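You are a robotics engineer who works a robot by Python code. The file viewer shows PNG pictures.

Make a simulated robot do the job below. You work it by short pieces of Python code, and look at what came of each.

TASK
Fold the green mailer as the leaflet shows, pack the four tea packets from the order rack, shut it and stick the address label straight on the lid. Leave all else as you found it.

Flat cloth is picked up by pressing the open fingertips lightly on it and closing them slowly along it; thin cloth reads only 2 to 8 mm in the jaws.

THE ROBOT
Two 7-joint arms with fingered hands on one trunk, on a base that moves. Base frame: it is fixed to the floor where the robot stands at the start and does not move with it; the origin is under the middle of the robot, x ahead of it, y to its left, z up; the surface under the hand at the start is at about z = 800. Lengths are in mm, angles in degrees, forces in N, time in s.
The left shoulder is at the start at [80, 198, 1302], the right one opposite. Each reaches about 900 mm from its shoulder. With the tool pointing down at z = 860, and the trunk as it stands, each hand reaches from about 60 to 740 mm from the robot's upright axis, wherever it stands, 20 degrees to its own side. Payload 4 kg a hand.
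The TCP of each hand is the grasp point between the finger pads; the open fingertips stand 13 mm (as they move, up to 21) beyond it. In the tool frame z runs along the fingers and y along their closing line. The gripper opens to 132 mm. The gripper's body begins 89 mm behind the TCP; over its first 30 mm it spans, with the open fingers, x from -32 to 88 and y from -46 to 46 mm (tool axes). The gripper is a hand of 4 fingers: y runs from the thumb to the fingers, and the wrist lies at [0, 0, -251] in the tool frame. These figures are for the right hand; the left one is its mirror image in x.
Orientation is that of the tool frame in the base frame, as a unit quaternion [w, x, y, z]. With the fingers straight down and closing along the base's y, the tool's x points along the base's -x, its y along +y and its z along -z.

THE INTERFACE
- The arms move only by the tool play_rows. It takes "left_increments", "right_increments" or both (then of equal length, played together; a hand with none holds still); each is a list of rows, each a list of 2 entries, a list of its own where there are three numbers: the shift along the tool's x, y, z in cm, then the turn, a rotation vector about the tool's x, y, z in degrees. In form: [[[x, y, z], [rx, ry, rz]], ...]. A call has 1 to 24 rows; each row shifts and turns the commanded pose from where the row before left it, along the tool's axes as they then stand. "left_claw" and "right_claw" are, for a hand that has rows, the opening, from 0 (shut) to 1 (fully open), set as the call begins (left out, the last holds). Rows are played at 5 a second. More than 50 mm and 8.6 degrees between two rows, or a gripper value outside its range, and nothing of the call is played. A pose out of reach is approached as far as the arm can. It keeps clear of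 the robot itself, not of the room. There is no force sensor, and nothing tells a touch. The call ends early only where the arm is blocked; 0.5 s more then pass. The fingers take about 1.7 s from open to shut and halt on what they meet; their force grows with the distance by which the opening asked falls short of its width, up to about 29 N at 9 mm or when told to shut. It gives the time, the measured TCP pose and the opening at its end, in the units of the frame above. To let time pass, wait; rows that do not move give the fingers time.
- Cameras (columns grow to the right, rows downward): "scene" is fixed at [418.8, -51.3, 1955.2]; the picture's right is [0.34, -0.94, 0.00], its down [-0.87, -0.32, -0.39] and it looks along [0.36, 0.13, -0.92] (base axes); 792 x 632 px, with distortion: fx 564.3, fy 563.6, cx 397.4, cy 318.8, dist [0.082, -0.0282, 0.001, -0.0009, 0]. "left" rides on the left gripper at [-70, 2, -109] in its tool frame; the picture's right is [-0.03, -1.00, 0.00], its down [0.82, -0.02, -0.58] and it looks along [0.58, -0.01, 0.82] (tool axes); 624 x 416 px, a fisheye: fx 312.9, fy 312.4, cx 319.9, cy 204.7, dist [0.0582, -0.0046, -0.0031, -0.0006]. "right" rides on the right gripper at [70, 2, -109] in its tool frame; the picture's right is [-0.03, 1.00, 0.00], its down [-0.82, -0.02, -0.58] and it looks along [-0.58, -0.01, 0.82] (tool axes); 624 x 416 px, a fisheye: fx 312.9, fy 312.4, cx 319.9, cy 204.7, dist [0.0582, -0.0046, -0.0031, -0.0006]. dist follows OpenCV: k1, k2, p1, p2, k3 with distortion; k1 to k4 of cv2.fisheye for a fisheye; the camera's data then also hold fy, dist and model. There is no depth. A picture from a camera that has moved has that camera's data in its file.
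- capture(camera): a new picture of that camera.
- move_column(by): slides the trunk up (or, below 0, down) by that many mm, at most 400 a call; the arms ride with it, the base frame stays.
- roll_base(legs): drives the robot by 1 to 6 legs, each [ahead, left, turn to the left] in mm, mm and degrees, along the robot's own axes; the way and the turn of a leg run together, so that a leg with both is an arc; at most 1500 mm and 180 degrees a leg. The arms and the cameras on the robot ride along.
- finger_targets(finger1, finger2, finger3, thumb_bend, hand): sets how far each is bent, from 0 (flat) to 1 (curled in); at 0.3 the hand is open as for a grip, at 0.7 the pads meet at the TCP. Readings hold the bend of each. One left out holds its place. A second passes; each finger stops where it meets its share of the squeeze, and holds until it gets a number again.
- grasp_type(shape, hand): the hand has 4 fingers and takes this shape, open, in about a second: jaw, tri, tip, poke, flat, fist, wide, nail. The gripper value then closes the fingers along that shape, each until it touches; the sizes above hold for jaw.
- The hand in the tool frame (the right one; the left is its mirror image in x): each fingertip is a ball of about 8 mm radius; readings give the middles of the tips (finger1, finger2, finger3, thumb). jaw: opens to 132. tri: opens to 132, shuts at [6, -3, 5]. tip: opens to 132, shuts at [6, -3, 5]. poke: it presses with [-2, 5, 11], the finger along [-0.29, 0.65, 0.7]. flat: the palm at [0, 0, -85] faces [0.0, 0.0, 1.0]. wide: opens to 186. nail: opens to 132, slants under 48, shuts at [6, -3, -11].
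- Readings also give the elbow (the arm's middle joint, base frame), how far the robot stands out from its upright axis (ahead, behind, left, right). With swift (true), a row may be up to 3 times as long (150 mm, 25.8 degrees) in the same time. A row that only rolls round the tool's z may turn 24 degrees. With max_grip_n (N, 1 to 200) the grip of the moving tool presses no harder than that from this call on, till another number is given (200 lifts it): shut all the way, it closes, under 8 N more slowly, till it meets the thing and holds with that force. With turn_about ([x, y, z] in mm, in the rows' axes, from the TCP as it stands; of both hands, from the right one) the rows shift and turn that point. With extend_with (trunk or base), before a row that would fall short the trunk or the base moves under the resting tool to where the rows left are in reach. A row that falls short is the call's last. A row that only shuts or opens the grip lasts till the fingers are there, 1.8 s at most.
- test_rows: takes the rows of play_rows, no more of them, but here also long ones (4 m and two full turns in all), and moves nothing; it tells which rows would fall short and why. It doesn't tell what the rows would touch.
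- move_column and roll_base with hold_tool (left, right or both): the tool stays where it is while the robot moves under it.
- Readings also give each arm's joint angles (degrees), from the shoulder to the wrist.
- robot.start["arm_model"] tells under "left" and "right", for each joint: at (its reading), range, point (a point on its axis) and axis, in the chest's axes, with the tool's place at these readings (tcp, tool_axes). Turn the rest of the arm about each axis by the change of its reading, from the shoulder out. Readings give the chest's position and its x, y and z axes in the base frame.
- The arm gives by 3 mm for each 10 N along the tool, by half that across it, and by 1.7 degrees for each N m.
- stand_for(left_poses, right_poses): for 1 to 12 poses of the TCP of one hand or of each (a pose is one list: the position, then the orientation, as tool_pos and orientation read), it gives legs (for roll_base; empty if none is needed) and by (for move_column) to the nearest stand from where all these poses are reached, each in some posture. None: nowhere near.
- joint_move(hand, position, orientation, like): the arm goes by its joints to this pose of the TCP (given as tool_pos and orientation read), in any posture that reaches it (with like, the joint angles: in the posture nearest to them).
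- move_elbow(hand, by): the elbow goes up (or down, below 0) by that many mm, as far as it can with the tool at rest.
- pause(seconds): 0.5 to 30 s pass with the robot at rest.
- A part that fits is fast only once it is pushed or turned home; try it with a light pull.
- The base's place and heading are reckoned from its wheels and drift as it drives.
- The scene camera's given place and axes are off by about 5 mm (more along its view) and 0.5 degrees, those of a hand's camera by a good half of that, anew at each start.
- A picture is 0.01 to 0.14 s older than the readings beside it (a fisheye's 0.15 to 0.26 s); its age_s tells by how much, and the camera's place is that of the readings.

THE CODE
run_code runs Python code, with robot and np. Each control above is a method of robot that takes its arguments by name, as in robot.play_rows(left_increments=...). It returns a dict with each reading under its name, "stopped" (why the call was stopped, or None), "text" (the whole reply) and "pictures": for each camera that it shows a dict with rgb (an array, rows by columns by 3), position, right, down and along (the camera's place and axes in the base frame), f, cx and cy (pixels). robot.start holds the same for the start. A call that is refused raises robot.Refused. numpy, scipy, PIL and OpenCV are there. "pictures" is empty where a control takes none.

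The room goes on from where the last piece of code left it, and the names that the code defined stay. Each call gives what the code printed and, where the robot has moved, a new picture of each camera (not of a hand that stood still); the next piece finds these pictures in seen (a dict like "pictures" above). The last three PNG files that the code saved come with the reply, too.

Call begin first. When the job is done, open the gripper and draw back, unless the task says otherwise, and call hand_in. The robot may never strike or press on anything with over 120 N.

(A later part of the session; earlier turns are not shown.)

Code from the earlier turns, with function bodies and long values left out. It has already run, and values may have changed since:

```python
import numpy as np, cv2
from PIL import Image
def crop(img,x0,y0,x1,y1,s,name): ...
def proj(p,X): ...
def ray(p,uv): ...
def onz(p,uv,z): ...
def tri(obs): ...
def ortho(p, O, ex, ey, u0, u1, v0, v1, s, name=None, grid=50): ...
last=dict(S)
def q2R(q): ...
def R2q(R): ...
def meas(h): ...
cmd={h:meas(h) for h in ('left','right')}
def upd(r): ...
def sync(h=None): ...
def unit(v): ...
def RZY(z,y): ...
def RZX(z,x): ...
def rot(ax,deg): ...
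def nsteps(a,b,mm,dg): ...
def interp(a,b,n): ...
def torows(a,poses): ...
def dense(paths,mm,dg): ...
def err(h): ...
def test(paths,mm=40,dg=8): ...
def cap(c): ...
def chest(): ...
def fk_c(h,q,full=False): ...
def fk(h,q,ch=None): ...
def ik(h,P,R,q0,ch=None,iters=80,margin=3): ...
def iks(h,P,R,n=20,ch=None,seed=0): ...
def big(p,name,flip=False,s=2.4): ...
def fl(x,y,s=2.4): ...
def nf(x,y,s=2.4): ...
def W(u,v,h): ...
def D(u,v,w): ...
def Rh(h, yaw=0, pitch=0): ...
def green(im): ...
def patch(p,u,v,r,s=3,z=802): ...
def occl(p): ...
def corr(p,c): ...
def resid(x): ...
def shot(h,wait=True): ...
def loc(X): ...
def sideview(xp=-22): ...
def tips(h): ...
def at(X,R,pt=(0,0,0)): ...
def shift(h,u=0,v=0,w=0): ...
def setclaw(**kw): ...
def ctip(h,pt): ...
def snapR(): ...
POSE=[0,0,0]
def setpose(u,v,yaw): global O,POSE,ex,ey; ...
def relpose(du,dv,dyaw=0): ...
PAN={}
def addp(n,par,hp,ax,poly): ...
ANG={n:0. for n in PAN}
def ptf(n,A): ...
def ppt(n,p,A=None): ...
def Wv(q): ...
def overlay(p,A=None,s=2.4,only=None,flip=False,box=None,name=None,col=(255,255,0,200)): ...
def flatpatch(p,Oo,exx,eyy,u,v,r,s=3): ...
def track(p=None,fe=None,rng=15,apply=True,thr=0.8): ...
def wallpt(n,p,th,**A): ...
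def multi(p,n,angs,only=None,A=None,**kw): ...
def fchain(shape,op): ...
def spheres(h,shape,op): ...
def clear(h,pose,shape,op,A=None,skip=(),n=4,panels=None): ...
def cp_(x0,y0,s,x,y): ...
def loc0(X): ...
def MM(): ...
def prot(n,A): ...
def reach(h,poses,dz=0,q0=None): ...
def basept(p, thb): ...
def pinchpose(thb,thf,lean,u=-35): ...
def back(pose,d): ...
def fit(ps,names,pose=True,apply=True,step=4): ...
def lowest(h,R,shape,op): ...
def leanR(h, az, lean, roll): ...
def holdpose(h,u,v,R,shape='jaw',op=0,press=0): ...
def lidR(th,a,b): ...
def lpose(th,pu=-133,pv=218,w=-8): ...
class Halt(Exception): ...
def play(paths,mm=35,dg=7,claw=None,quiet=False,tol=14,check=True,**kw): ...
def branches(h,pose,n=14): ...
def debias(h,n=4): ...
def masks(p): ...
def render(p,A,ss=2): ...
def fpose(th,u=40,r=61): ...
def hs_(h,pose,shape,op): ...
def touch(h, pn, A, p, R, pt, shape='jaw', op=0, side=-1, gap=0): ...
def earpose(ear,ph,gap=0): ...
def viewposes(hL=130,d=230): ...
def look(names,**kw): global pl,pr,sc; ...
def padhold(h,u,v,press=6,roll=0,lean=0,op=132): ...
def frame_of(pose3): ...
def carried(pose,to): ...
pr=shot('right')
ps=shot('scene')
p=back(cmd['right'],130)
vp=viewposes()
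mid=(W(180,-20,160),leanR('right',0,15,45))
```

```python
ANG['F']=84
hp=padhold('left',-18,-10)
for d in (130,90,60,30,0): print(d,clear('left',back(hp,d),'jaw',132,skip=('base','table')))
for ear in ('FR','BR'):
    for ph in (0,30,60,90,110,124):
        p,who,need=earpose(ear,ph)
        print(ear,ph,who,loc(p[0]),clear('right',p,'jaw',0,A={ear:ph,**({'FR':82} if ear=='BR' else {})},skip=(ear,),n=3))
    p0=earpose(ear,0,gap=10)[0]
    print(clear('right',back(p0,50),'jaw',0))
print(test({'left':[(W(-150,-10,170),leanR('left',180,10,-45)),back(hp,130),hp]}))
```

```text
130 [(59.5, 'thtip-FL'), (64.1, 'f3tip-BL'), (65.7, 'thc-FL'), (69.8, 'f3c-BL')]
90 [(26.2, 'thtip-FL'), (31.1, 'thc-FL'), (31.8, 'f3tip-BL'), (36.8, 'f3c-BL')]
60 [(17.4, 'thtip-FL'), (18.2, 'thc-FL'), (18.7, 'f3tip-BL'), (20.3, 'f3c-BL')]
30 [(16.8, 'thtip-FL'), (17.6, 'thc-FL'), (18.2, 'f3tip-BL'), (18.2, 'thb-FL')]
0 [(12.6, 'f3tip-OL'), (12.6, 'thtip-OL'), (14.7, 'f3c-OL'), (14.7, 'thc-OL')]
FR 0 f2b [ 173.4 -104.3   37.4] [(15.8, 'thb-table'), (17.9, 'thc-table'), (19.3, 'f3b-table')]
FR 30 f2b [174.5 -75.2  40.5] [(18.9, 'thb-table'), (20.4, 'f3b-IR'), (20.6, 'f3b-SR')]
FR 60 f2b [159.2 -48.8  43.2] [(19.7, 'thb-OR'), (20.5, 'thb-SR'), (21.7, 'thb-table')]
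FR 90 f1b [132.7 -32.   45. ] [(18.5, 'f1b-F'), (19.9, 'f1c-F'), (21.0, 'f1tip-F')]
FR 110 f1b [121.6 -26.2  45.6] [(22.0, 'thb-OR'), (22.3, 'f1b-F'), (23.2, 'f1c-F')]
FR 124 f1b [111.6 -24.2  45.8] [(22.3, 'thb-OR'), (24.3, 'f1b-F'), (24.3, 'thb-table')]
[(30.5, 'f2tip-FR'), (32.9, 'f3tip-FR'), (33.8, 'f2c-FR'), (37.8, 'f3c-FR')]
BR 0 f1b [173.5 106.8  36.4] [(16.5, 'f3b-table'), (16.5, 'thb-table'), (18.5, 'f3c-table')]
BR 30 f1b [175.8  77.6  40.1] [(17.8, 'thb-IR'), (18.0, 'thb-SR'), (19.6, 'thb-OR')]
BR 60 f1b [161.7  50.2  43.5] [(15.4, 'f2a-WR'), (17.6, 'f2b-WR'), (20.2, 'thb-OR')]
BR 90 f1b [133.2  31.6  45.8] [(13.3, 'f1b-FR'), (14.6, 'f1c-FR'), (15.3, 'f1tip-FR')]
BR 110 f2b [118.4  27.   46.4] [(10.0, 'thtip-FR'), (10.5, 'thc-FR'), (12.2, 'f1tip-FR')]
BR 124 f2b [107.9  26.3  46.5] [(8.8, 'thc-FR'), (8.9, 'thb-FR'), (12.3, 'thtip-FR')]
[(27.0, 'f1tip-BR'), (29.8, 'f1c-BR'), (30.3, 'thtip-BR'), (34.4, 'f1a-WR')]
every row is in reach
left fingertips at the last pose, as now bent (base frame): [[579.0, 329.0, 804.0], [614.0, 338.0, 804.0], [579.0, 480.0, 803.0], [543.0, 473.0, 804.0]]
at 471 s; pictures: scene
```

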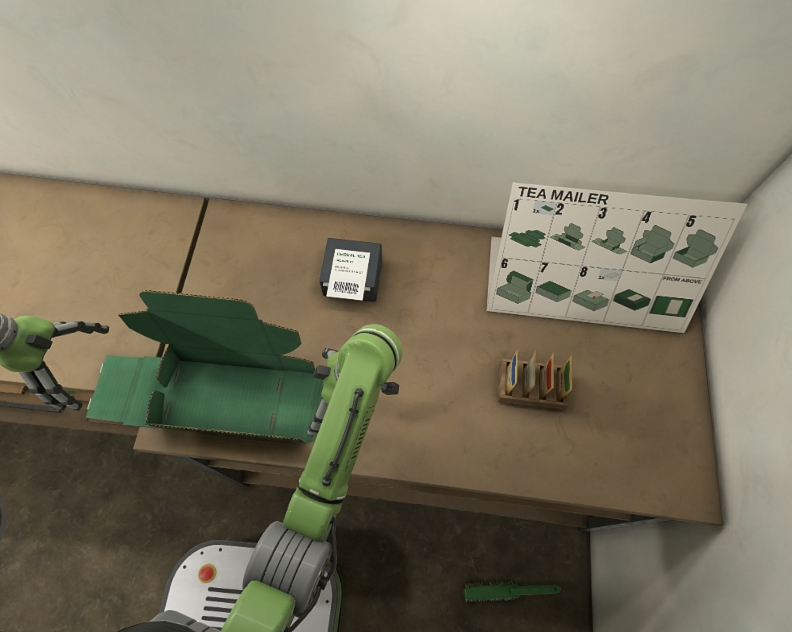

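```python
def pc(h,poses,shape,op,A=None,skip=(),start=None,n=3):
    old=cmd[h]
    if start is not None: cmd[h]=start
    try: ps=dense({h:poses},12,4)[h]
    finally: cmd[h]=old
    res={}
    for i,p in enumerate(ps):
        for d,k in clear(h,p,shape,op,A,skip,n=3):
            if d<res.get(k,(1e9,0))[0]: res[k]=(d,i)
    return sorted([(v[0],k,v[1]) for k,v in res.items()])[:n],len(ps)
pathL=[(W(-150,-25,170),leanR('left',180,10,-45)),back(hp,130),back(hp,25)]
print(pc('left',pathL,'jaw',132))
p0=earpose('FR',0,gap=10)[0]
pathR=[(W(240,-80,130),leanR('right',-8,35,30)),back(p0,50),p0]
print(pc('right',pathR,'jaw',0))
print(test({'right':pathR}))
```

```text
([(16.7, 'thtip-FL', 32), (17.5, 'thc-FL', 32), (18.1, 'f3tip-BL', 32)], 33)
([(10.2, 'f2b-FR', 28), (11.3, 'f2c-FR', 28), (11.5, 'f2tip-FR', 28)], 29)
every row is in reach
right fingertips at the last pose, as now bent (base frame): [[490.0, 246.0, 884.0], [525.0, 253.0, 886.0], [557.0, 151.0, 785.0], [521.0, 143.0, 782.0]]
at 471 s; pictures: scene
```

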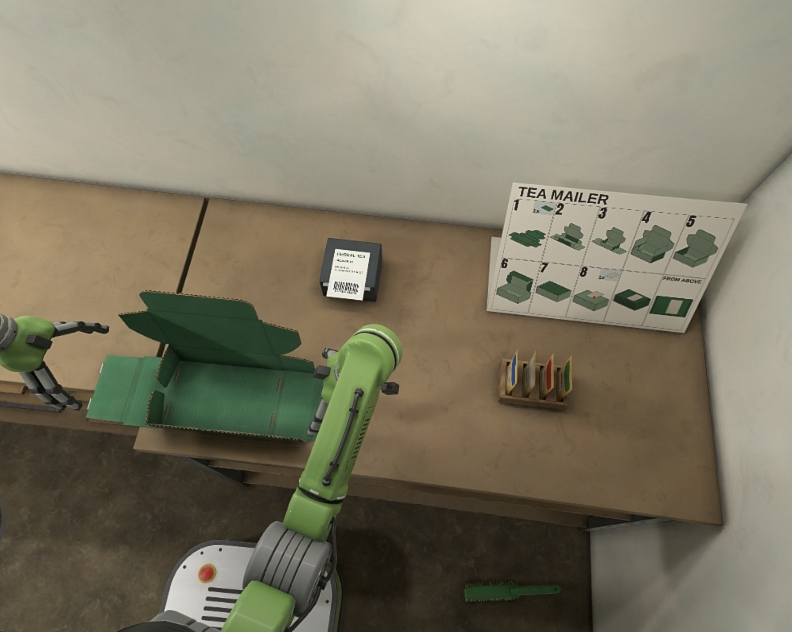

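```python
setclaw(right=0); upd(robot.pause(seconds=0.5))
play({'right':pathR[:2]})
play({'left':pathL})
play({'left':[hp]},mm=6)
play({'right':[p0]},mm=15)
pr=shot('right'); overlay(pr,s=2,name='b.png')
```

```text
STOPPED: stopped in row 14 (right hand): the arm was blocked (arm near the robot's body); the commanded pose is now the measured one
right err (array([18.1, -8.1, 26.2]), array([-3. , -7.9,  9.5])) [32.4, -41.9, 79.8, 59.2, 96.3, -144.4, -67.7]
Traceback (most recent call last):
  File "code91", line 2, in <module>
    play({'right':pathR[:2]})
    ~~~~^^^^^^^^^^^^^^^^^^^^^
  File "code55", line 23, in play
    raise Halt(r['text'][:500])
Halt: time: 480.6
left_tool_pos: [541.7, 615.1, 930.1]
left_orientation: [0.107, 0.773, -0.609, 0.14]
left_opening: 132.0
left_shape: jaw
left_bend: [0.3, 0.3, 0.3, 0.3]
left_fingertips: [[-17.7, 74.3, 4.8], [18.7, 72.9, 5.1], [17.2, -73.6, 6.0], [-16.9, -74.7, 4.8]]
left_joint angles: [17.6, -9.8, 63.0, 58.6, 88.8, -156.2, -122.7]
left_elbow: [254.5, 540.4, 1089.8]
right_tool_pos: [545.9, 152.4, 898.5]
right_orientation: [0.036, -0.215, 0.914, 0.341]
right_opening: 0.0
right_shape: jaw
right_bend: [0
at 481 s; pictures: scene, right
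```

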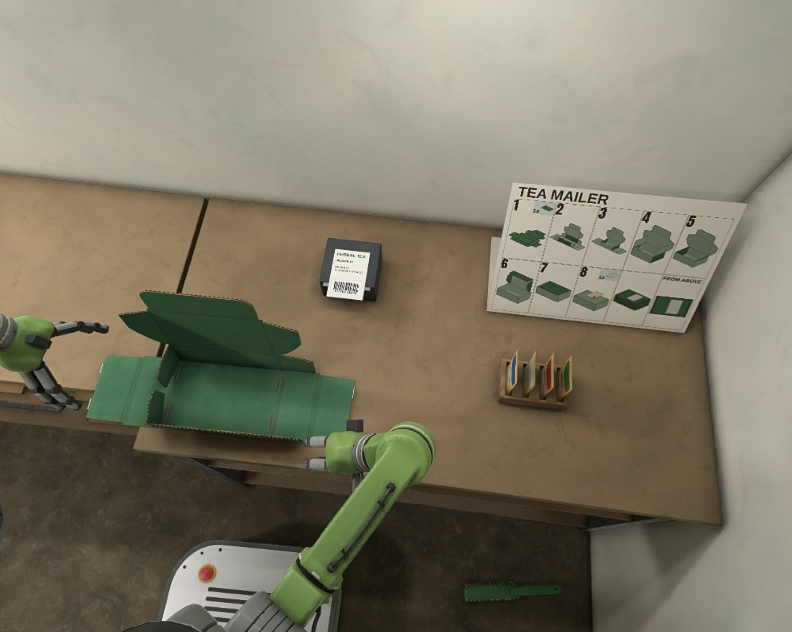

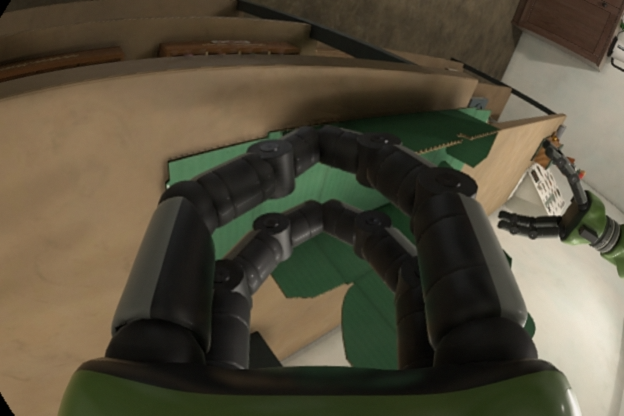

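```python
for k,v in last.items():
    if k not in ('text',): print(k,v)
print(robot.start['arm_model']['right'])
```

```text
stopped stopped in row 14 (right hand): the arm was blocked (arm near the robot's body); the commanded pose is now the measured one
time 480.6
left_tool_pos [541.7, 615.1, 930.1]
left_orientation [0.107, 0.773, -0.609, 0.14]
left_opening 132.0
left_shape jaw
left_bend [0.3, 0.3, 0.3, 0.3]
left_fingertips [[-17.7, 74.3, 4.8], [18.7, 72.9, 5.1], [17.2, -73.6, 6.0], [-16.9, -74.7, 4.8]]
left_joint angles [17.6, -9.8, 63.0, 58.6, 88.8, -156.2, -122.7]
left_elbow [254.5, 540.4, 1089.8]
right_tool_pos [545.9, 152.4, 898.5]
right_orientation [0.036, -0.215, 0.914, 0.341]
right_opening 0.0
right_shape jaw
right_bend [0.72, 0.71, 0.71, 0.71]
right_fingertips [[17.5, 3.9, 3.6], [-18.4, 5.0, 6.2], [-17.9, -4.5, 4.7], [18.2, -5.0, 3.8]]
right_joint angles [32.4, -41.9, 79.8, 59.2, 96.3, -144.4, -67.7]
right_elbow [264.0, 82.7, 1092.7]
trunk travel left (down, up) [-741.0, 99.0]
robot x, y, heading [116.5, 263.8, 14.5]
stands out [583.0, 275.0, 387.0, 432.0]
chest position [132.8, 263.7, 1329.6]
chest axes [[0.9688, 0.2475, -0.0125], [-0.2475, 0.9689, 0.0], [0.0121, 0.0031, 0.9999]]
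pictures {'scene': {'position': array([ 418.8,  -51.3, 1955.2]), 'right': array([ 0.3437, -0.9391,  0.    ]), 'down': array([-0.8664, -0.3171, -0.3857]), 'along': array([ 0.3622,  0.1326, -0.9226]), 'f': 564.3, 'cx': 397.4, 'cy': 318.8, 'fy': 563.6, 'dist': array([ 0.082 , -0.0282,  0.001 , -0.0009,  0.    ]), 'model': 'radial', 'age_s': 0.07, 'rgb': array([[[184, 181, 165],
        [184, 182, 166],
        [184, 182, 166],
        ...,
        [148, 150, 134],
        [149, 150, 134],
        [149, 151, 134]],

       [[183, 182, 166],
        [184, 183, 167],
        [185, 183, 168],
        ...,
        [150, 151, 134],
        [150, 151, 134],
        [149, 150, 133]],

       [[183, 182, 166],
        [183, 182, 166],
        [183, 182, 166],
        ...,
        [151, 151, 134],
        [151, 151, 134],
        [150, 150, 134]],

       ...,

       [[ 90,  81,  64],
        [ 90,  81,  63],
        [ 92,  83,  65],
        ...,
        [147, 146, 132],
        [148, 147, 134],
        [149, 148, 134]],

       [[ 95,  87,  71],
        [ 96,  87,  71],
        [ 96,  87,  70],
        ...,
        [146, 145, 131],
        [149, 147, 134],
        [150, 148, 135]],

       [[ 73,  66,  52],
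        [ 76,  69,  54],
        [ 76,  67,  52],
        ...,
        [145, 144, 130],
        [148, 146, 133],
        [152, 148, 136]]], shape=(632, 792, 3), dtype=uint8)}, 'right': {'position': array([ 519.6,   40.3, 1080.5]), 'right': array([0.0247, 0.9997, 0.0011]), 'down': array([ 0.8164, -0.0209,  0.5772]), 'along': array([ 0.577 , -0.0133, -0.8167]), 'f': 312.9, 'cx': 319.9, 'cy': 204.7, 'fy': 312.4, 'dist': array([ 0.0582, -0.0046, -0.0031, -0.0006]), 'model': 'fisheye', 'age_s': 0.186, 'rgb': array([[[  0,   0,   0],
        [  0,   0,   0],
        [  0,   0,   0],
        ...,
        [ 66,  57,  43],
        [ 66,  57,  42],
        [ 65,  56,  40]],

       [[  0,   0,   0],
        [  0,   1,   0],
        [  0,   0,   0],
        ...,
        [ 65,  57,  42],
        [ 64,  55,  40],
        [ 64,  55,  40]],

       [[  0,   1,   0],
        [  0,   1,   0],
        [  0,   0,   0],
        ...,
        [ 64,  56,  41],
        [ 63,  55,  39],
        [ 63,  54,  39]],

       ...,

       [[  0,   0,   0],
        [  1,   1,   0],
        [  0,   0,   0],
        ...,
        [181, 176, 154],
        [181, 175, 153],
        [181, 175, 153]],

       [[  0,   0,   0],
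        [  1,   1,   0],
        [  0,   0,   0],
        ...,
        [180, 174, 153],
        [182, 177, 154],
        [180, 176, 154]],

       [[  0,   1,   0],
        [  0,   0,   0],
        [  1,   1,   0],
        ...,
        [180, 175, 153],
        [180, 176, 153],
        [181, 177, 155]]], shape=(416, 624, 3), dtype=uint8)}, 'left': {'position': array([ 478.5,  357.4, 1081.2]), 'right': array([ 2.470e-02, -9.997e-01,  6.000e-04]), 'down': array([-0.8166, -0.0198,  0.5769]), 'along': array([-0.5767, -0.0147, -0.8168]), 'f': 312.9, 'cx': 319.9, 'cy': 204.7, 'fy': 312.4, 'dist': array([ 0.0582, -0.0046, -0.0031, -0.0006]), 'model': 'fisheye', 'age_s': 0.227, 'rgb': array([[[  0,   1,   0],
        [  0,   0,   0],
        [  0,   0,   1],
        ...,
        [184, 155, 115],
        [185, 156, 116],
        [188, 158, 118]],

       [[  0,   1,   0],
        [  0,   0,   0],
        [  0,   0,   0],
        ...,
        [169, 143, 107],
        [169, 143, 107],
        [169, 143, 106]],

       [[  0,   0,   0],
        [  0,   0,   0],
        [  0,   1,   0],
        ...,
        [125, 105,  78],
        [136, 116,  87],
        [146, 126,  96]],

       ...,

       [[  1,   0,   2],
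        [  0,   0,   0],
        [  0,   0,   0],
        ...,
        [197, 190, 167],
        [196, 189, 167],
        [196, 189, 166]],

       [[  1,   0,   2],
        [  0,   1,   1],
        [  1,   1,   1],
        ...,
        [197, 190, 167],
        [197, 190, 167],
        [194, 187, 165]],

       [[  0,   0,   1],
        [  0,   0,   0],
        [  0,   0,   0],
        ...,
        [196, 189, 166],
        [195, 188, 165],
        [192, 186, 164]]], shape=(416, 624, 3), dtype=uint8)}}
arm_model {'left': {'at': [25.69, -35.89, 97.0, 57.04, 72.39, -161.96, 136.68], 'range': [[-107.0, 107.0], [-66.0, 124.0], [-26.0, 95.0], [2.0, 147.0], [-164.0, 164.0], [-164.0, 164.0], [-172.0, 172.0]], 'point': [[66.3, 190.8, 99.8], [67.3, 191.3, -0.2], [-20.1, 149.2, -137.3], [128.6, 220.8, -185.1], [221.3, 265.4, -169.7], [385.2, 344.2, -69.8], [386.5, 344.9, -139.8]], 'axis': [[-0.0098, -0.0048, 0.9999], [0.4336, -0.9011, -0.0001], [0.4336, -0.9011, -0.0001], [0.4336, -0.9011, -0.0001], [-0.7899, -0.38, -0.4814], [-0.6394, -0.5985, 0.4826], [-0.0189, -0.0093, 0.9998]], 'slides': [False, False, False, False, False, False, False], 'tcp': [390.0, 346.6, -321.1], 'tool_axes': [[-0.9998, 0.0003, -0.0189], [0.0002, 1.0, 0.0093], [0.0189, 0.0093, -0.9998]]}, 'right': {'at': [-24.94, 31.36, 36.89, 47.13, 115.57, 153.15, 50.52], 'range': [[-107.0, 107.0], [-66.0, 124.0], [-26.0, 95.0], [2.0, 147.0], [-164.0, 164.0], [-164.0, 164.0], [-172.0, 172.0]], 'point': [[66.3, -204.3, 97.9], [67.3, -203.8, -2.1], [148.0, -166.3, -144.6], [301.8, -94.7, -171.5], [395.7, -51.0, -161.1], [564.8, 27.6, -70.2], [566.1, 28.3, -140.1]], 'axis': [[0.0098, 0.0048, -0.9999], [0.4217, -0.9067, -0.0003], [0.4217, -0.9067, -0.0003], [0.4217, -0.9067, -0.0003], [0.815, 0.3789, 0.4383], [0.5604, 0.6729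, -0.4828], [0.0191, 0.0101, -0.9998]], 'slides': [False, False, False, False, False, False, False], 'tcp': [569.6, 30.1, -321.5], 'tool_axes': [[-0.9998, 0.0008, -0.0191], [0.0006, 1.0, 0.0101], [0.0191, 0.0101, -0.9998]]}}
right joints allow a turn about the tool's z of [0.0, -130.0]
taken 
right hand out of reach, approached as far as the arm can row 1
left joints allow a turn about the tool's z of [50.0, -320.0]
stopped in row 9 (right hand) the arm was blocked (arm near the robot's body); the commanded pose is now the measured one
stopped in row 14 (right hand) the arm was blocked (arm near the robot's body); the commanded pose is now the measured one
{'at': [-24.94, 31.36, 36.89, 47.13, 115.57, 153.15, 50.52], 'range': [[-107.0, 107.0], [-66.0, 124.0], [-26.0, 95.0], [2.0, 147.0], [-164.0, 164.0], [-164.0, 164.0], [-172.0, 172.0]], 'point': [[66.3, -204.3, 97.9], [67.3, -203.8, -2.1], [148.0, -166.3, -144.6], [301.8, -94.7, -171.5], [395.7, -51.0, -161.1], [564.8, 27.6, -70.2], [566.1, 28.3, -140.1]], 'axis': [[0.0098, 0.0048, -0.9999], [0.4217, -0.9067, -0.0003], [0.4217, -0.9067, -0.0003], [0.4217, -0.9067, -0.0003], [0.815, 0.3789, 0.4383], [0.5604, 0.6729, -0.4828], [0.0191, 0.0101, -0.9998]], 'slides': [False, False, False, False, False, False, False], 'tcp': [569.6, 30.1, -321.5], 'tool_axes': [[-0.9998, 0.0008, -0.0191], [0.0006, 1.0, 0.0101], [0.0191, 0.0101, -0.9998]]}
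at 481 s; pictures: none, as the robot has not moved
```

```python
last.pop('pictures',None)
def drive(a,l,t=0,**kw):
    r=upd(robot.roll_base(legs=[[a,l,t]],**kw)); print('base',last['robot x, y, heading'],'chest',last['chest position']); sync()
print(pc('left',[shift('left',60,-55,0)],'jaw',132), pc('right',[shift('right',60,-55,0)],'jaw',0))
drive(-55,-60)
pathR=[(W(250,-120,110),leanR('right',-8,40,10)),back(p0,50)]
print(pc('right',pathR,'jaw',0))
play({'right':pathR})
print(last['right_joint angles'])
pl=shot('left'); pr=shot('right',False)
Image.fromarray(np.hstack([np.array(overlay(p,s=1.7)) for p in (pl,pr)])).save('b.png')
```

```text
([(29.3, 'f3tip-WL', 1), (31.6, 'f3c-WL', 2), (35.2, 'f3b-WL', 2)], 7) ([(57.3, 'f2tip-FR', 0), (58.0, 'f3tip-FR', 0), (61.3, 'f2c-FR', 0)], 7)
base [79.6, 187.9, 14.0] chest [92.4, 192.0, 1328.9]
([(30.5, 'f2tip-FR', 9), (32.9, 'f3tip-FR', 9), (33.8, 'f2c-FR', 9)], 10)
right at [ 205.2 -119.1   73.7] err [-2.6 -0.1  1.4] [-0.3 -0.1  0.3] open 0.0
[19.8, -36.8, 71.8, 58.6, 87.3, -124.7, -61.0]
at 484 s; pictures: scene, right, left
```

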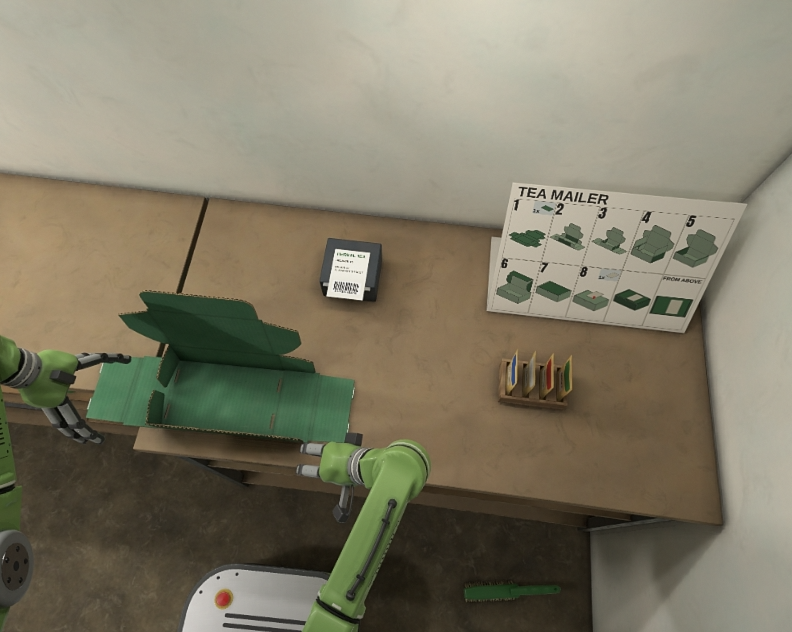

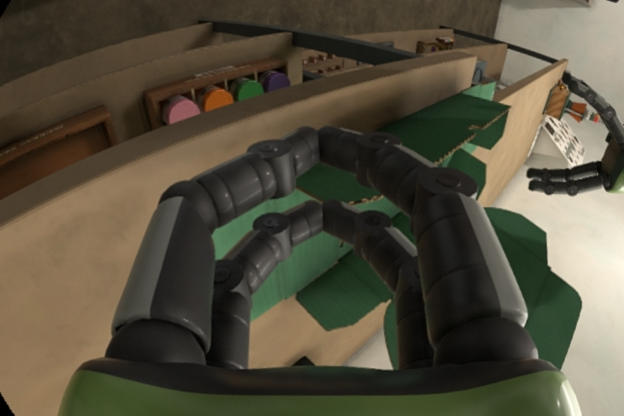

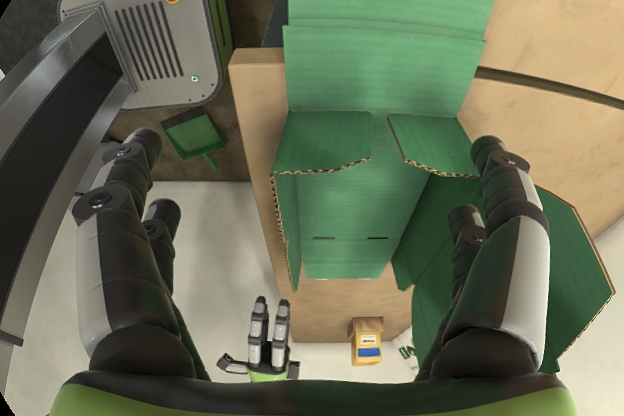

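View /workdir/runs/start0/b.png

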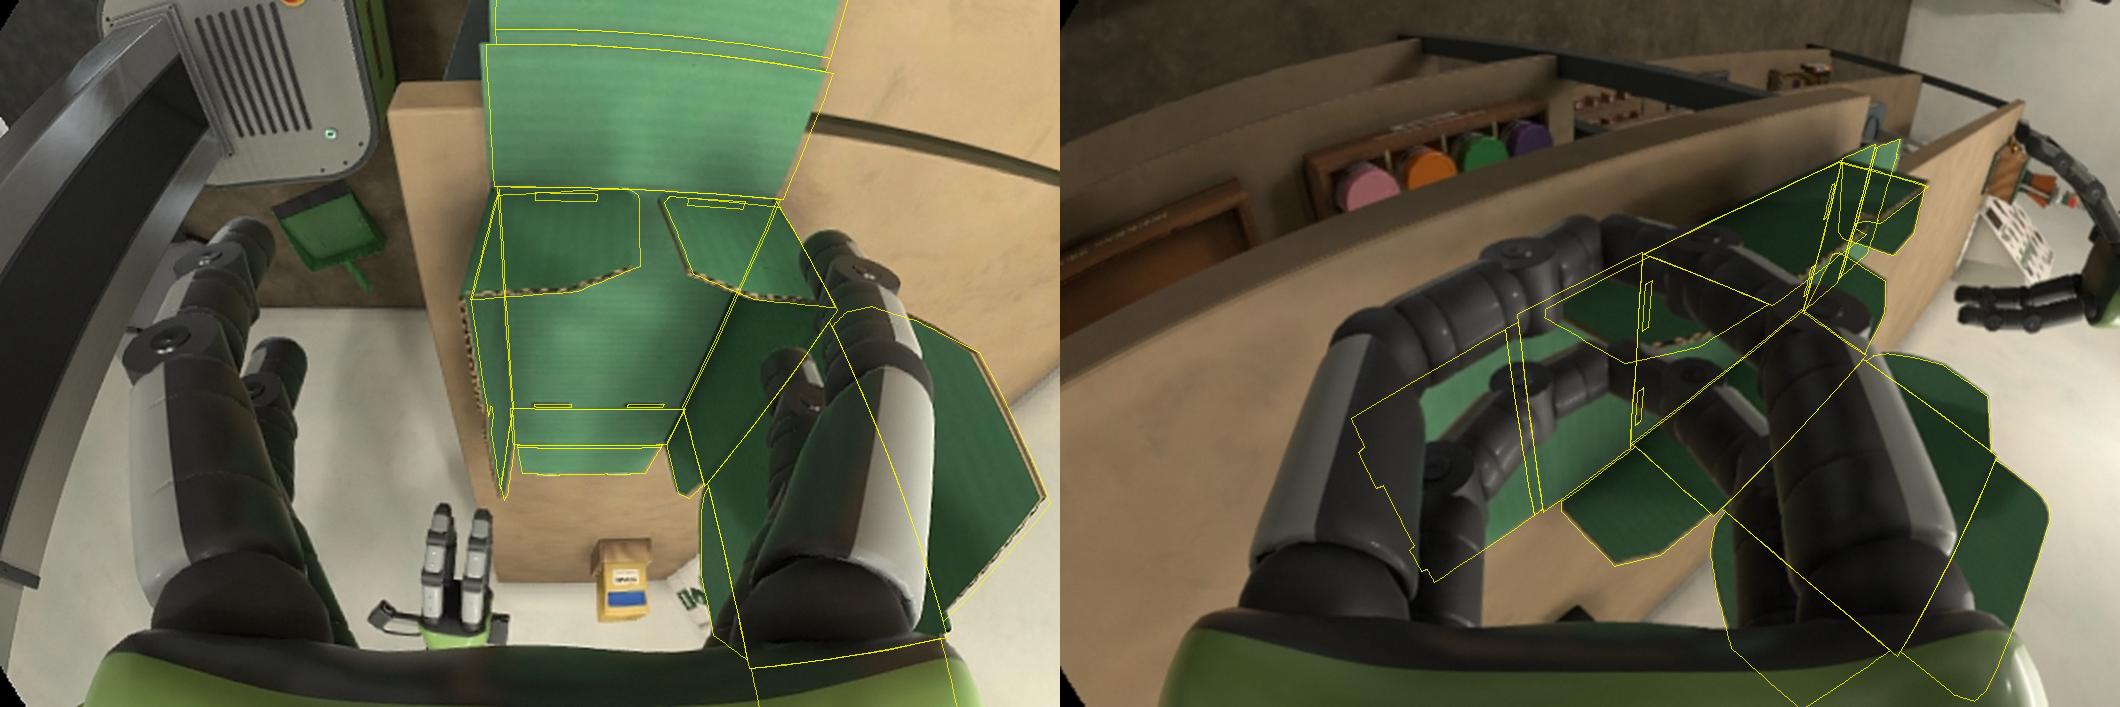

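```python
debias('left'); debias('right')
pathL=[(W(-130,-35,170),leanR('left',180,10,-45)),back(hp,130),back(hp,25)]
print(pc('left',pathL,'jaw',132))
play({'left':pathL})
play({'left':[hp]},mm=6)
play({'right':[back(p0,50),p0]},mm=15)
print(last['left_joint angles'],last['right_joint angles'])
```

```text
debias left [ 0.3  2.4 -0.9] [0.6 0.7 0.4]
debias right [0.1 1.9 0.6] [1.1 0.7 0.7]
([(16.7, 'thtip-FL', 32), (17.5, 'thc-FL', 32), (18.1, 'f3tip-BL', 32)], 33)
left at [-16.8 -10.   36.8] err [1.1 0.  2.8] [ 0.  0. -0.] open 132.0
left at [-17.4  -9.   14.6] err [0.6 1.1 5.6] [-0.1 -0.5 -0. ] open 131.1
right at [ 173.5 -113.4   36.3] err [-0.   0.8 -0.1] [-0.  -0.2  0. ] open 0.0
[-14.2, -1.6, 56.2, 37.1, 35.6, -110.6, -40.5] [14.4, -33.7, 63.6, 58.4, 80.9, -112.9, -67.3]
at 495 s; pictures: scene, right, left
```

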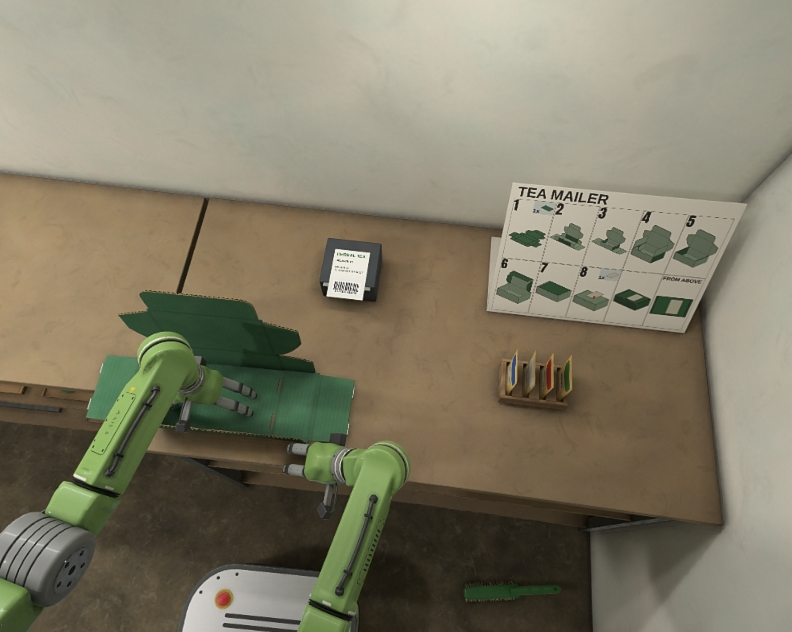

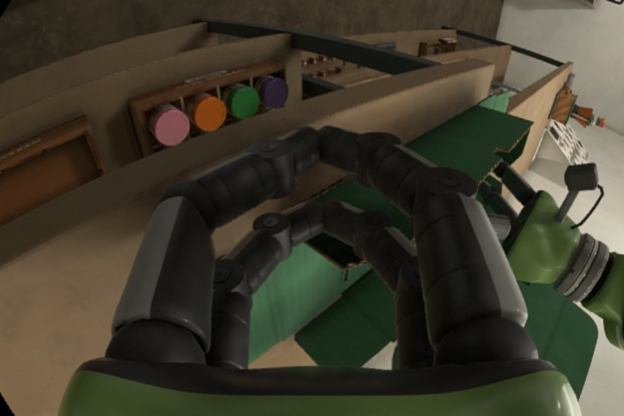

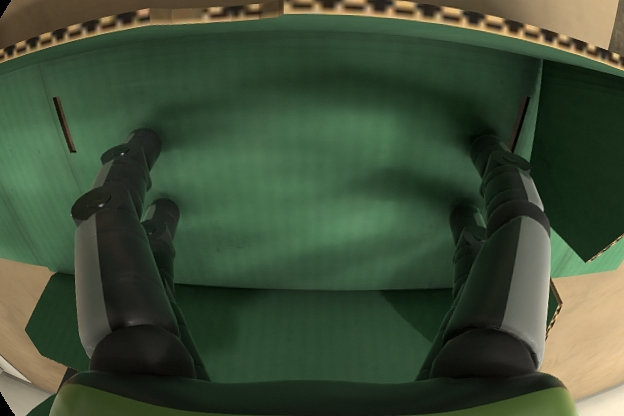

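```python
play({'left':[shift('left',0,0,-2)]})
play({'right':[earpose('FR',ph)[0] for ph in list(range(0,121,8))+[125]]},mm=10)
pl=shot('left'); multi(pl,'FR',[115,125,135],s=2,name='c1.png')
play({'right':[earpose('FR',ph)[0] for ph in (115,105,95,85,75,65)]},mm=10)
pl=shot('left'); multi(pl,'FR',[75,82,90],s=2,name='c2.png')
```

```text
left at [-17.6  -8.8  14.6] err [0.4 1.2 7.6] [-0.1 -0.5 -0. ] open 131.8
right at [111.7 -22.3  46.1] err [0.8 1.7 0.3] [ 0.1 -0.3 -0. ] open 0.0
right at [155.3 -44.8  43.2] err [ 0.1  0.8 -0.4] [ 0.1 -0.4  0. ] open 0.0
at 502 s; pictures: scene, right, c1.png, c2.png
```

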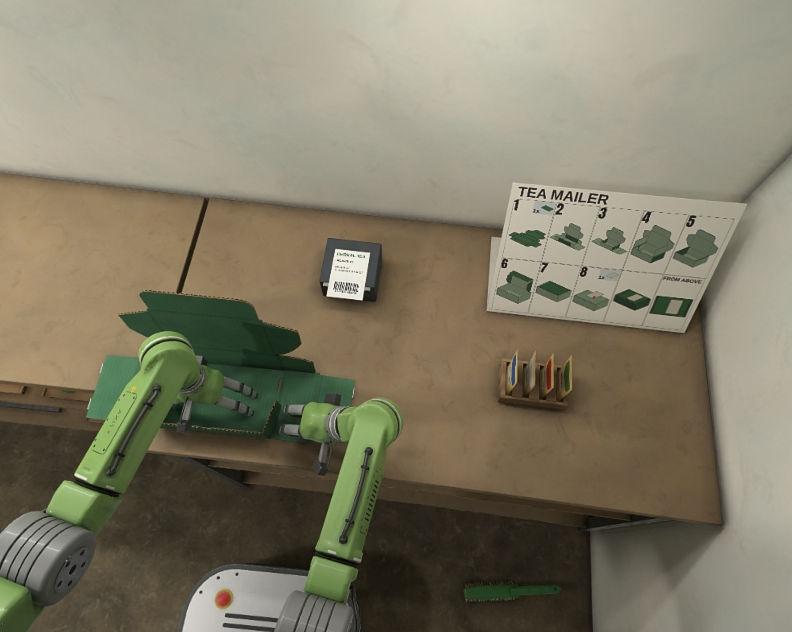

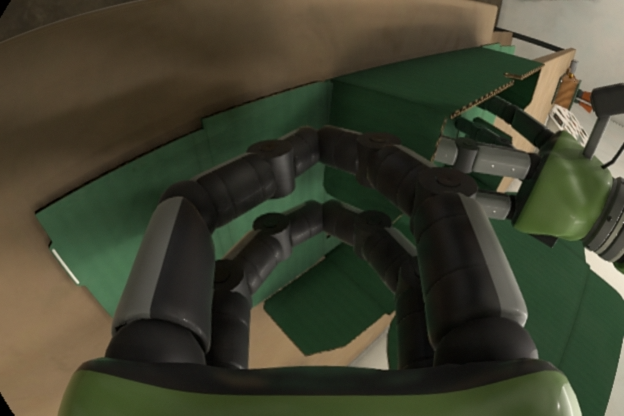

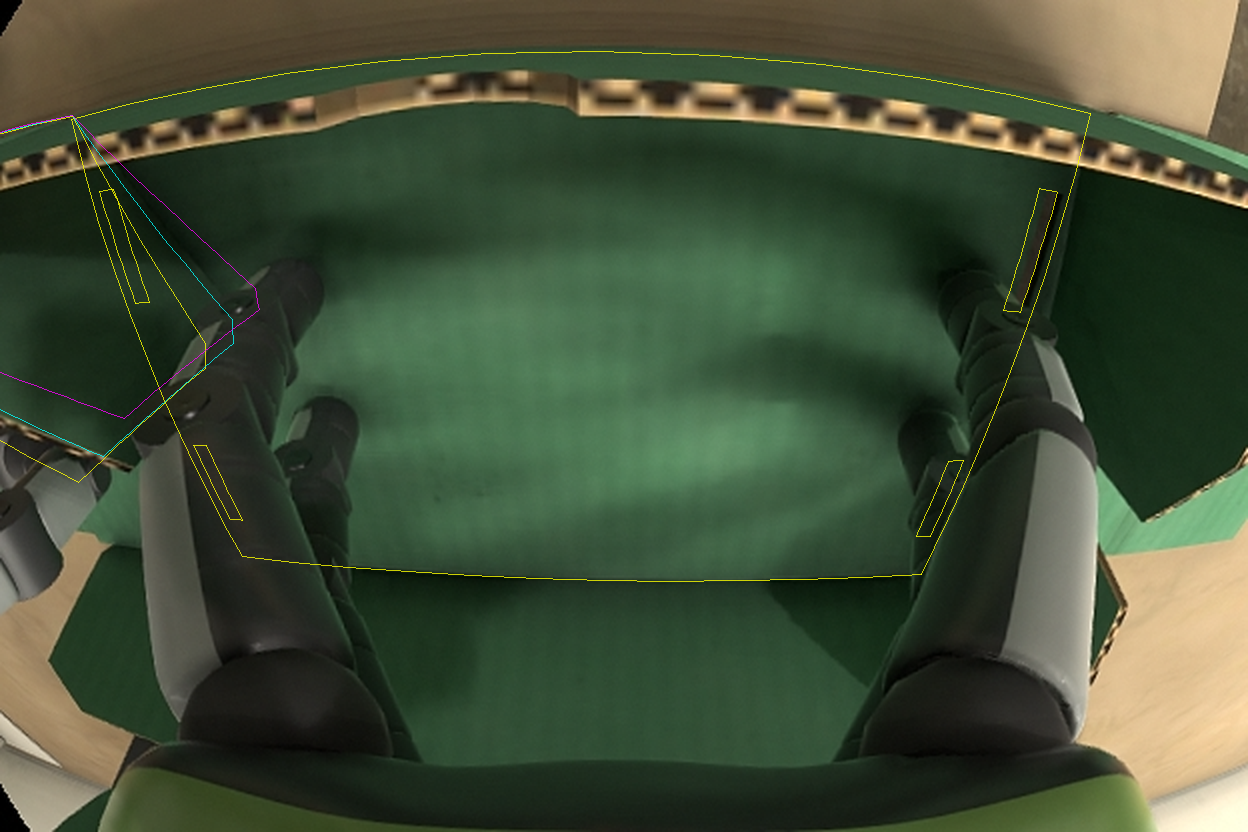

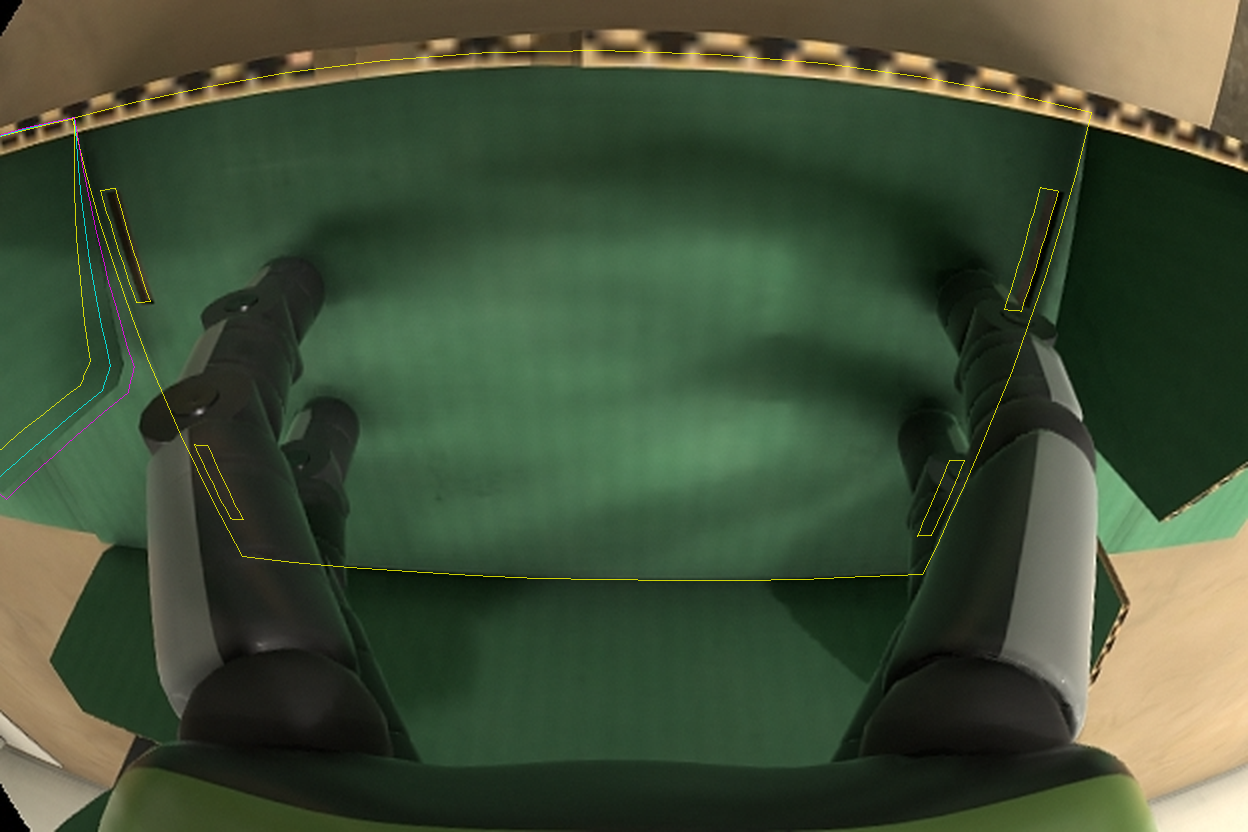

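```python
ANG['FR']=86; ANG['F']=87
p0=earpose('BR',0,gap=10)[0]
path=[(W(215,-40,55),cmd['right'][1]),(W(215,115,55),p0[1]),(p0[0]+D(20,0,10),p0[1]),p0]
c=pc('right',path,'jaw',0); print(c)
assert c[0][0][0]>8
play({'right':path},mm=25)
print(pc('right',[earpose('BR',ph)[0] for ph in list(range(0,121,8))+[125]],'jaw',0,skip=('BR',)))
pr=shot('right'); overlay(pr,s=2,name='c1.png')
```

```text
([(9.7, 'f1b-BR', 22), (11.5, 'f1c-BR', 21), (13.0, 'f1tip-BR', 21)], 23)
Traceback (most recent call last):
  File "code96", line 6, in <module>
    play({'right':path},mm=25)
    ~~~~^^^^^^^^^^^^^^^^^^^^^^
  File "code55", line 9, in play
    if 'short' in t: raise Halt('NOT PLAYED: '+t[:700])
                     ^^^^^^^^^^^^^^^^^^^^^^^^^^^^^^^^^^
Halt: NOT PLAYED: right hand would fall short: row 10 (row 10: the arm is stretched; short by 17.0 mm and 1.0 degrees; the last pose is in reach with the trunk moved by -50.0 mm; with extend_with the robot looks for a place from which the rows are in reach)
right fingertips at the last pose, as now bent (base frame): [[731.0, 251.0, 836.0], [765.0, 261.0, 836.0], [767.0, 255.0, 830.0], [732.0, 245.0, 830.0]]
at 502 s; pictures: scene
```

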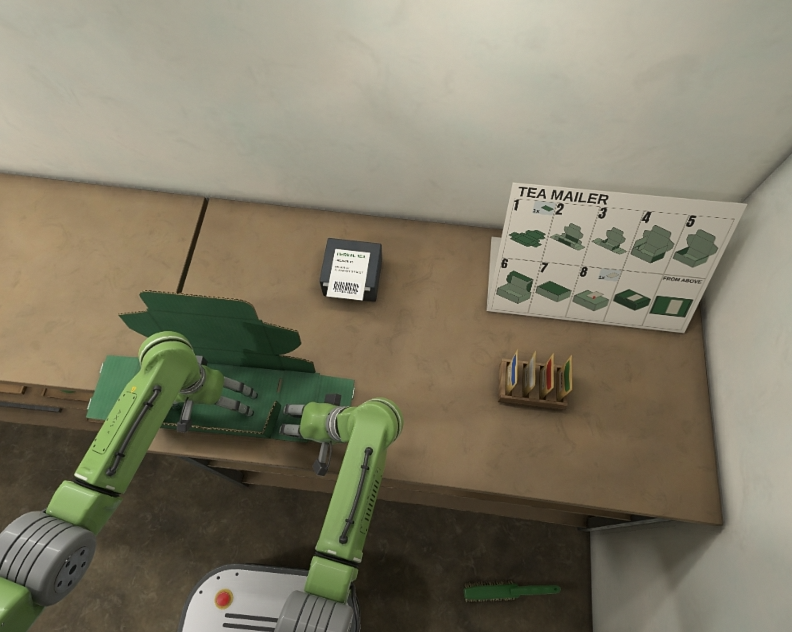

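```python
play({'left':[back(hp,30)],'right':[shift('right',25,0,15)]},mm=10)
def column(by):
    r=upd(robot.move_column(by=by,hold_tool='both')); print('chest',last['chest position'],err('left'),err('right'),last['left_joint angles'],last['right_joint angles'])
column(-65)
print(test({'right':path}))
```

```text
left at [-17.4 -11.   38.1] err [ 0.6 -1.  -0.9] [-0.1 -0.2 -0.1] open 132.0
right at [180.9 -44.7  58.2] err [ 0.7  0.8 -0.4] [ 0.1 -0.3 -0. ] open 0.0
chest [95.3, 194.7, 1299.0] (array([-0.6, -0.5, -0.4]), array([-0.1, -0.1, -0.1])) (array([-0.1, -1. , -0.1]), array([-0. , -0.4, -0.1])) [-14.3, -4.2, 63.2, 41.8, 43.4, -124.4, -32.7] [13.1, -20.1, 64.1, 52.8, 85.7, -120.5, -56.1]
every row is in reach
right fingertips at the last pose, as now bent (base frame): [[730.0, 251.0, 837.0], [765.0, 261.0, 837.0], [766.0, 255.0, 831.0], [732.0, 245.0, 831.0]]
at 507 s; pictures: scene, right, left
```

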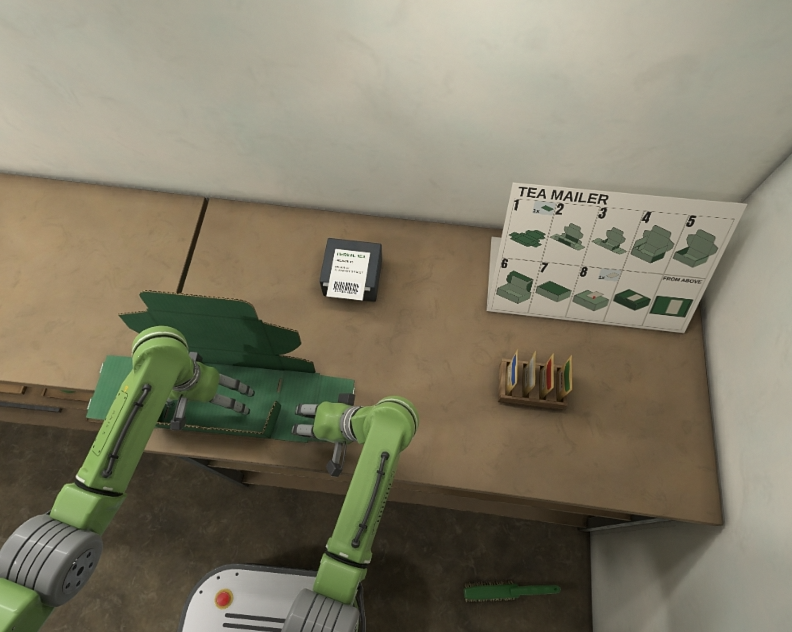

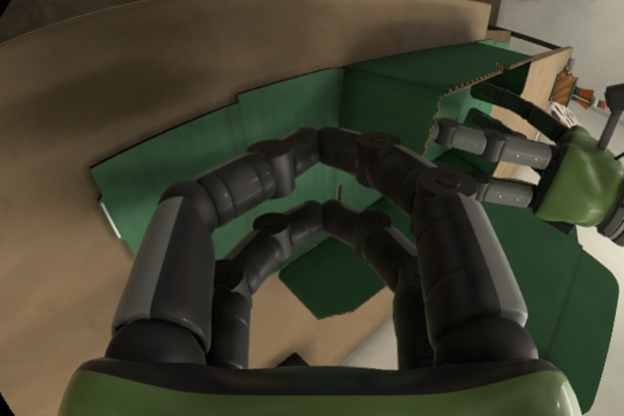

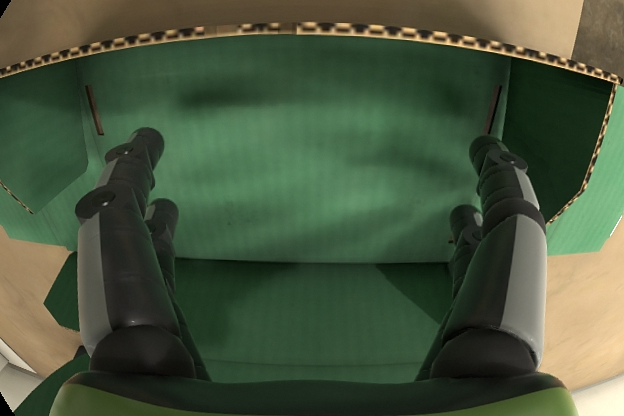

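```python
play({'right':path},mm=25)
play({'left':[hp]},mm=6)
sw=[earpose('BR',ph)[0] for ph in list(range(0,121,8))+[127]]
c=pc('right',sw,'jaw',0,skip=('BR',)); print(c)
pl0=shot('left'); overlay(pl0,s=2,name='c1.png')
```

```text
right at [175.  113.3  39.2] err [ 1.5 -3.5  4. ] [0.3 0.6 0.7] open 0.0
left at [-16.3 -11.   15.1] err [ 1.7 -0.9  6.1] [ 0.  -0.3 -0.1] open 132.0
([(7.3, 'thc-FR', 15), (7.4, 'f1b-FR', 13), (7.6, 'thtip-FR', 15)], 17)
at 511 s; pictures: scene, right, left, c1.png
```

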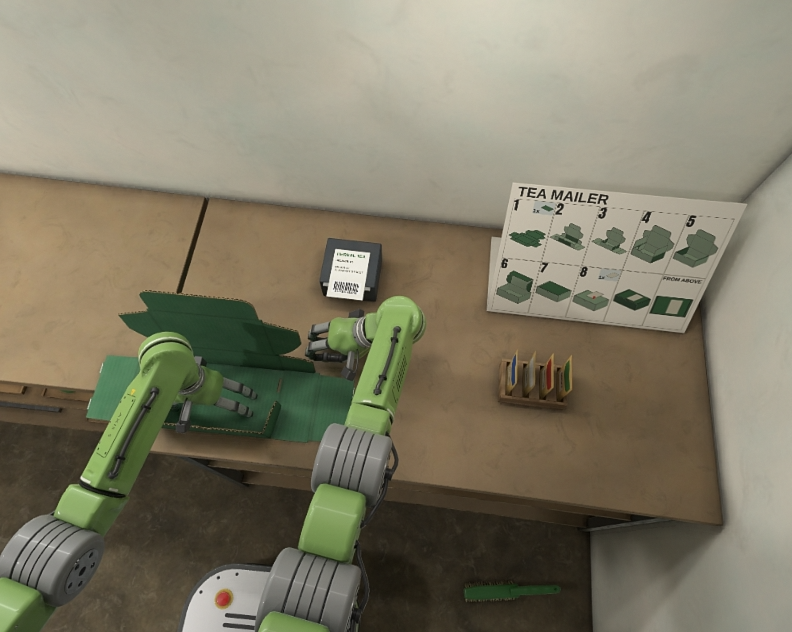

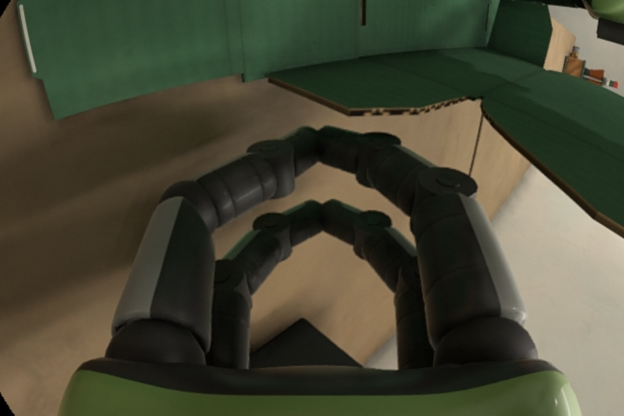

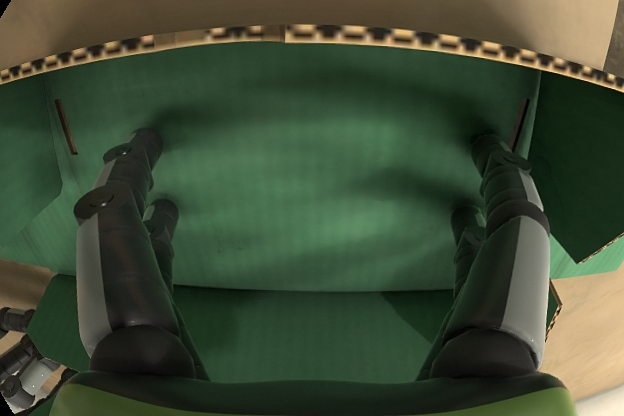

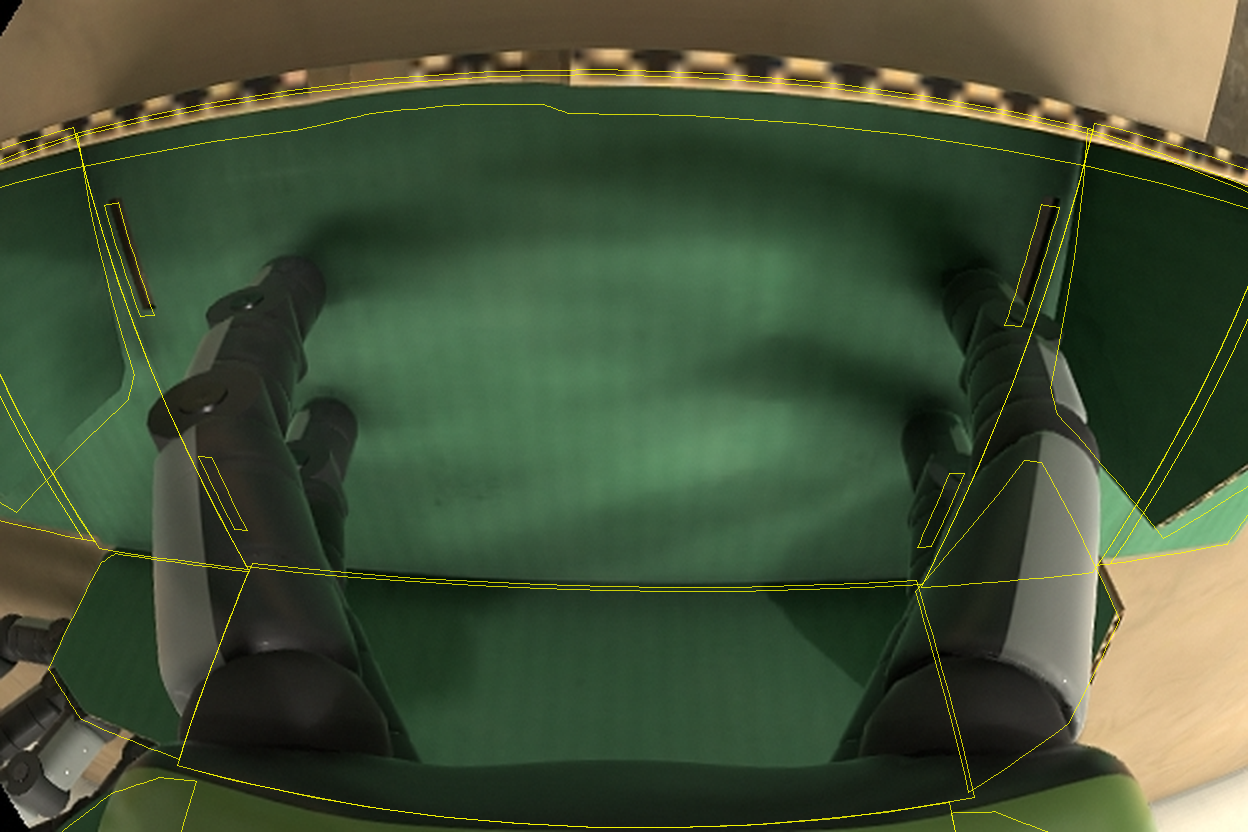

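```python
ANG['F']=85.5; ANG['FR']=84
play({'right':sw},mm=10)
play({'right':[earpose('BR',ph)[0] for ph in (115,105,95,85,75,65)]},mm=10)
play({'right':[shift('right',40,-10,10)]},mm=20)
ANG['BR']=84
pr=shot('right'); overlay(pr,s=2,name='c1.png')
```

```text
right at [105.8  25.3  50.7] err [ 0.3 -1.2  4.3] [-0.1 -0.4 -0.1] open 0.0
right at [158.5  47.1  46.1] err [0.8 0.5 2.1] [ 0.3 -0.  -0. ] open 0.0
right at [197.6  36.9  54.9] err [-0.1  0.3  0.9] [ 0.3 -0.2  0. ] open 0.0
at 520 s; pictures: scene, right, c1.png
```

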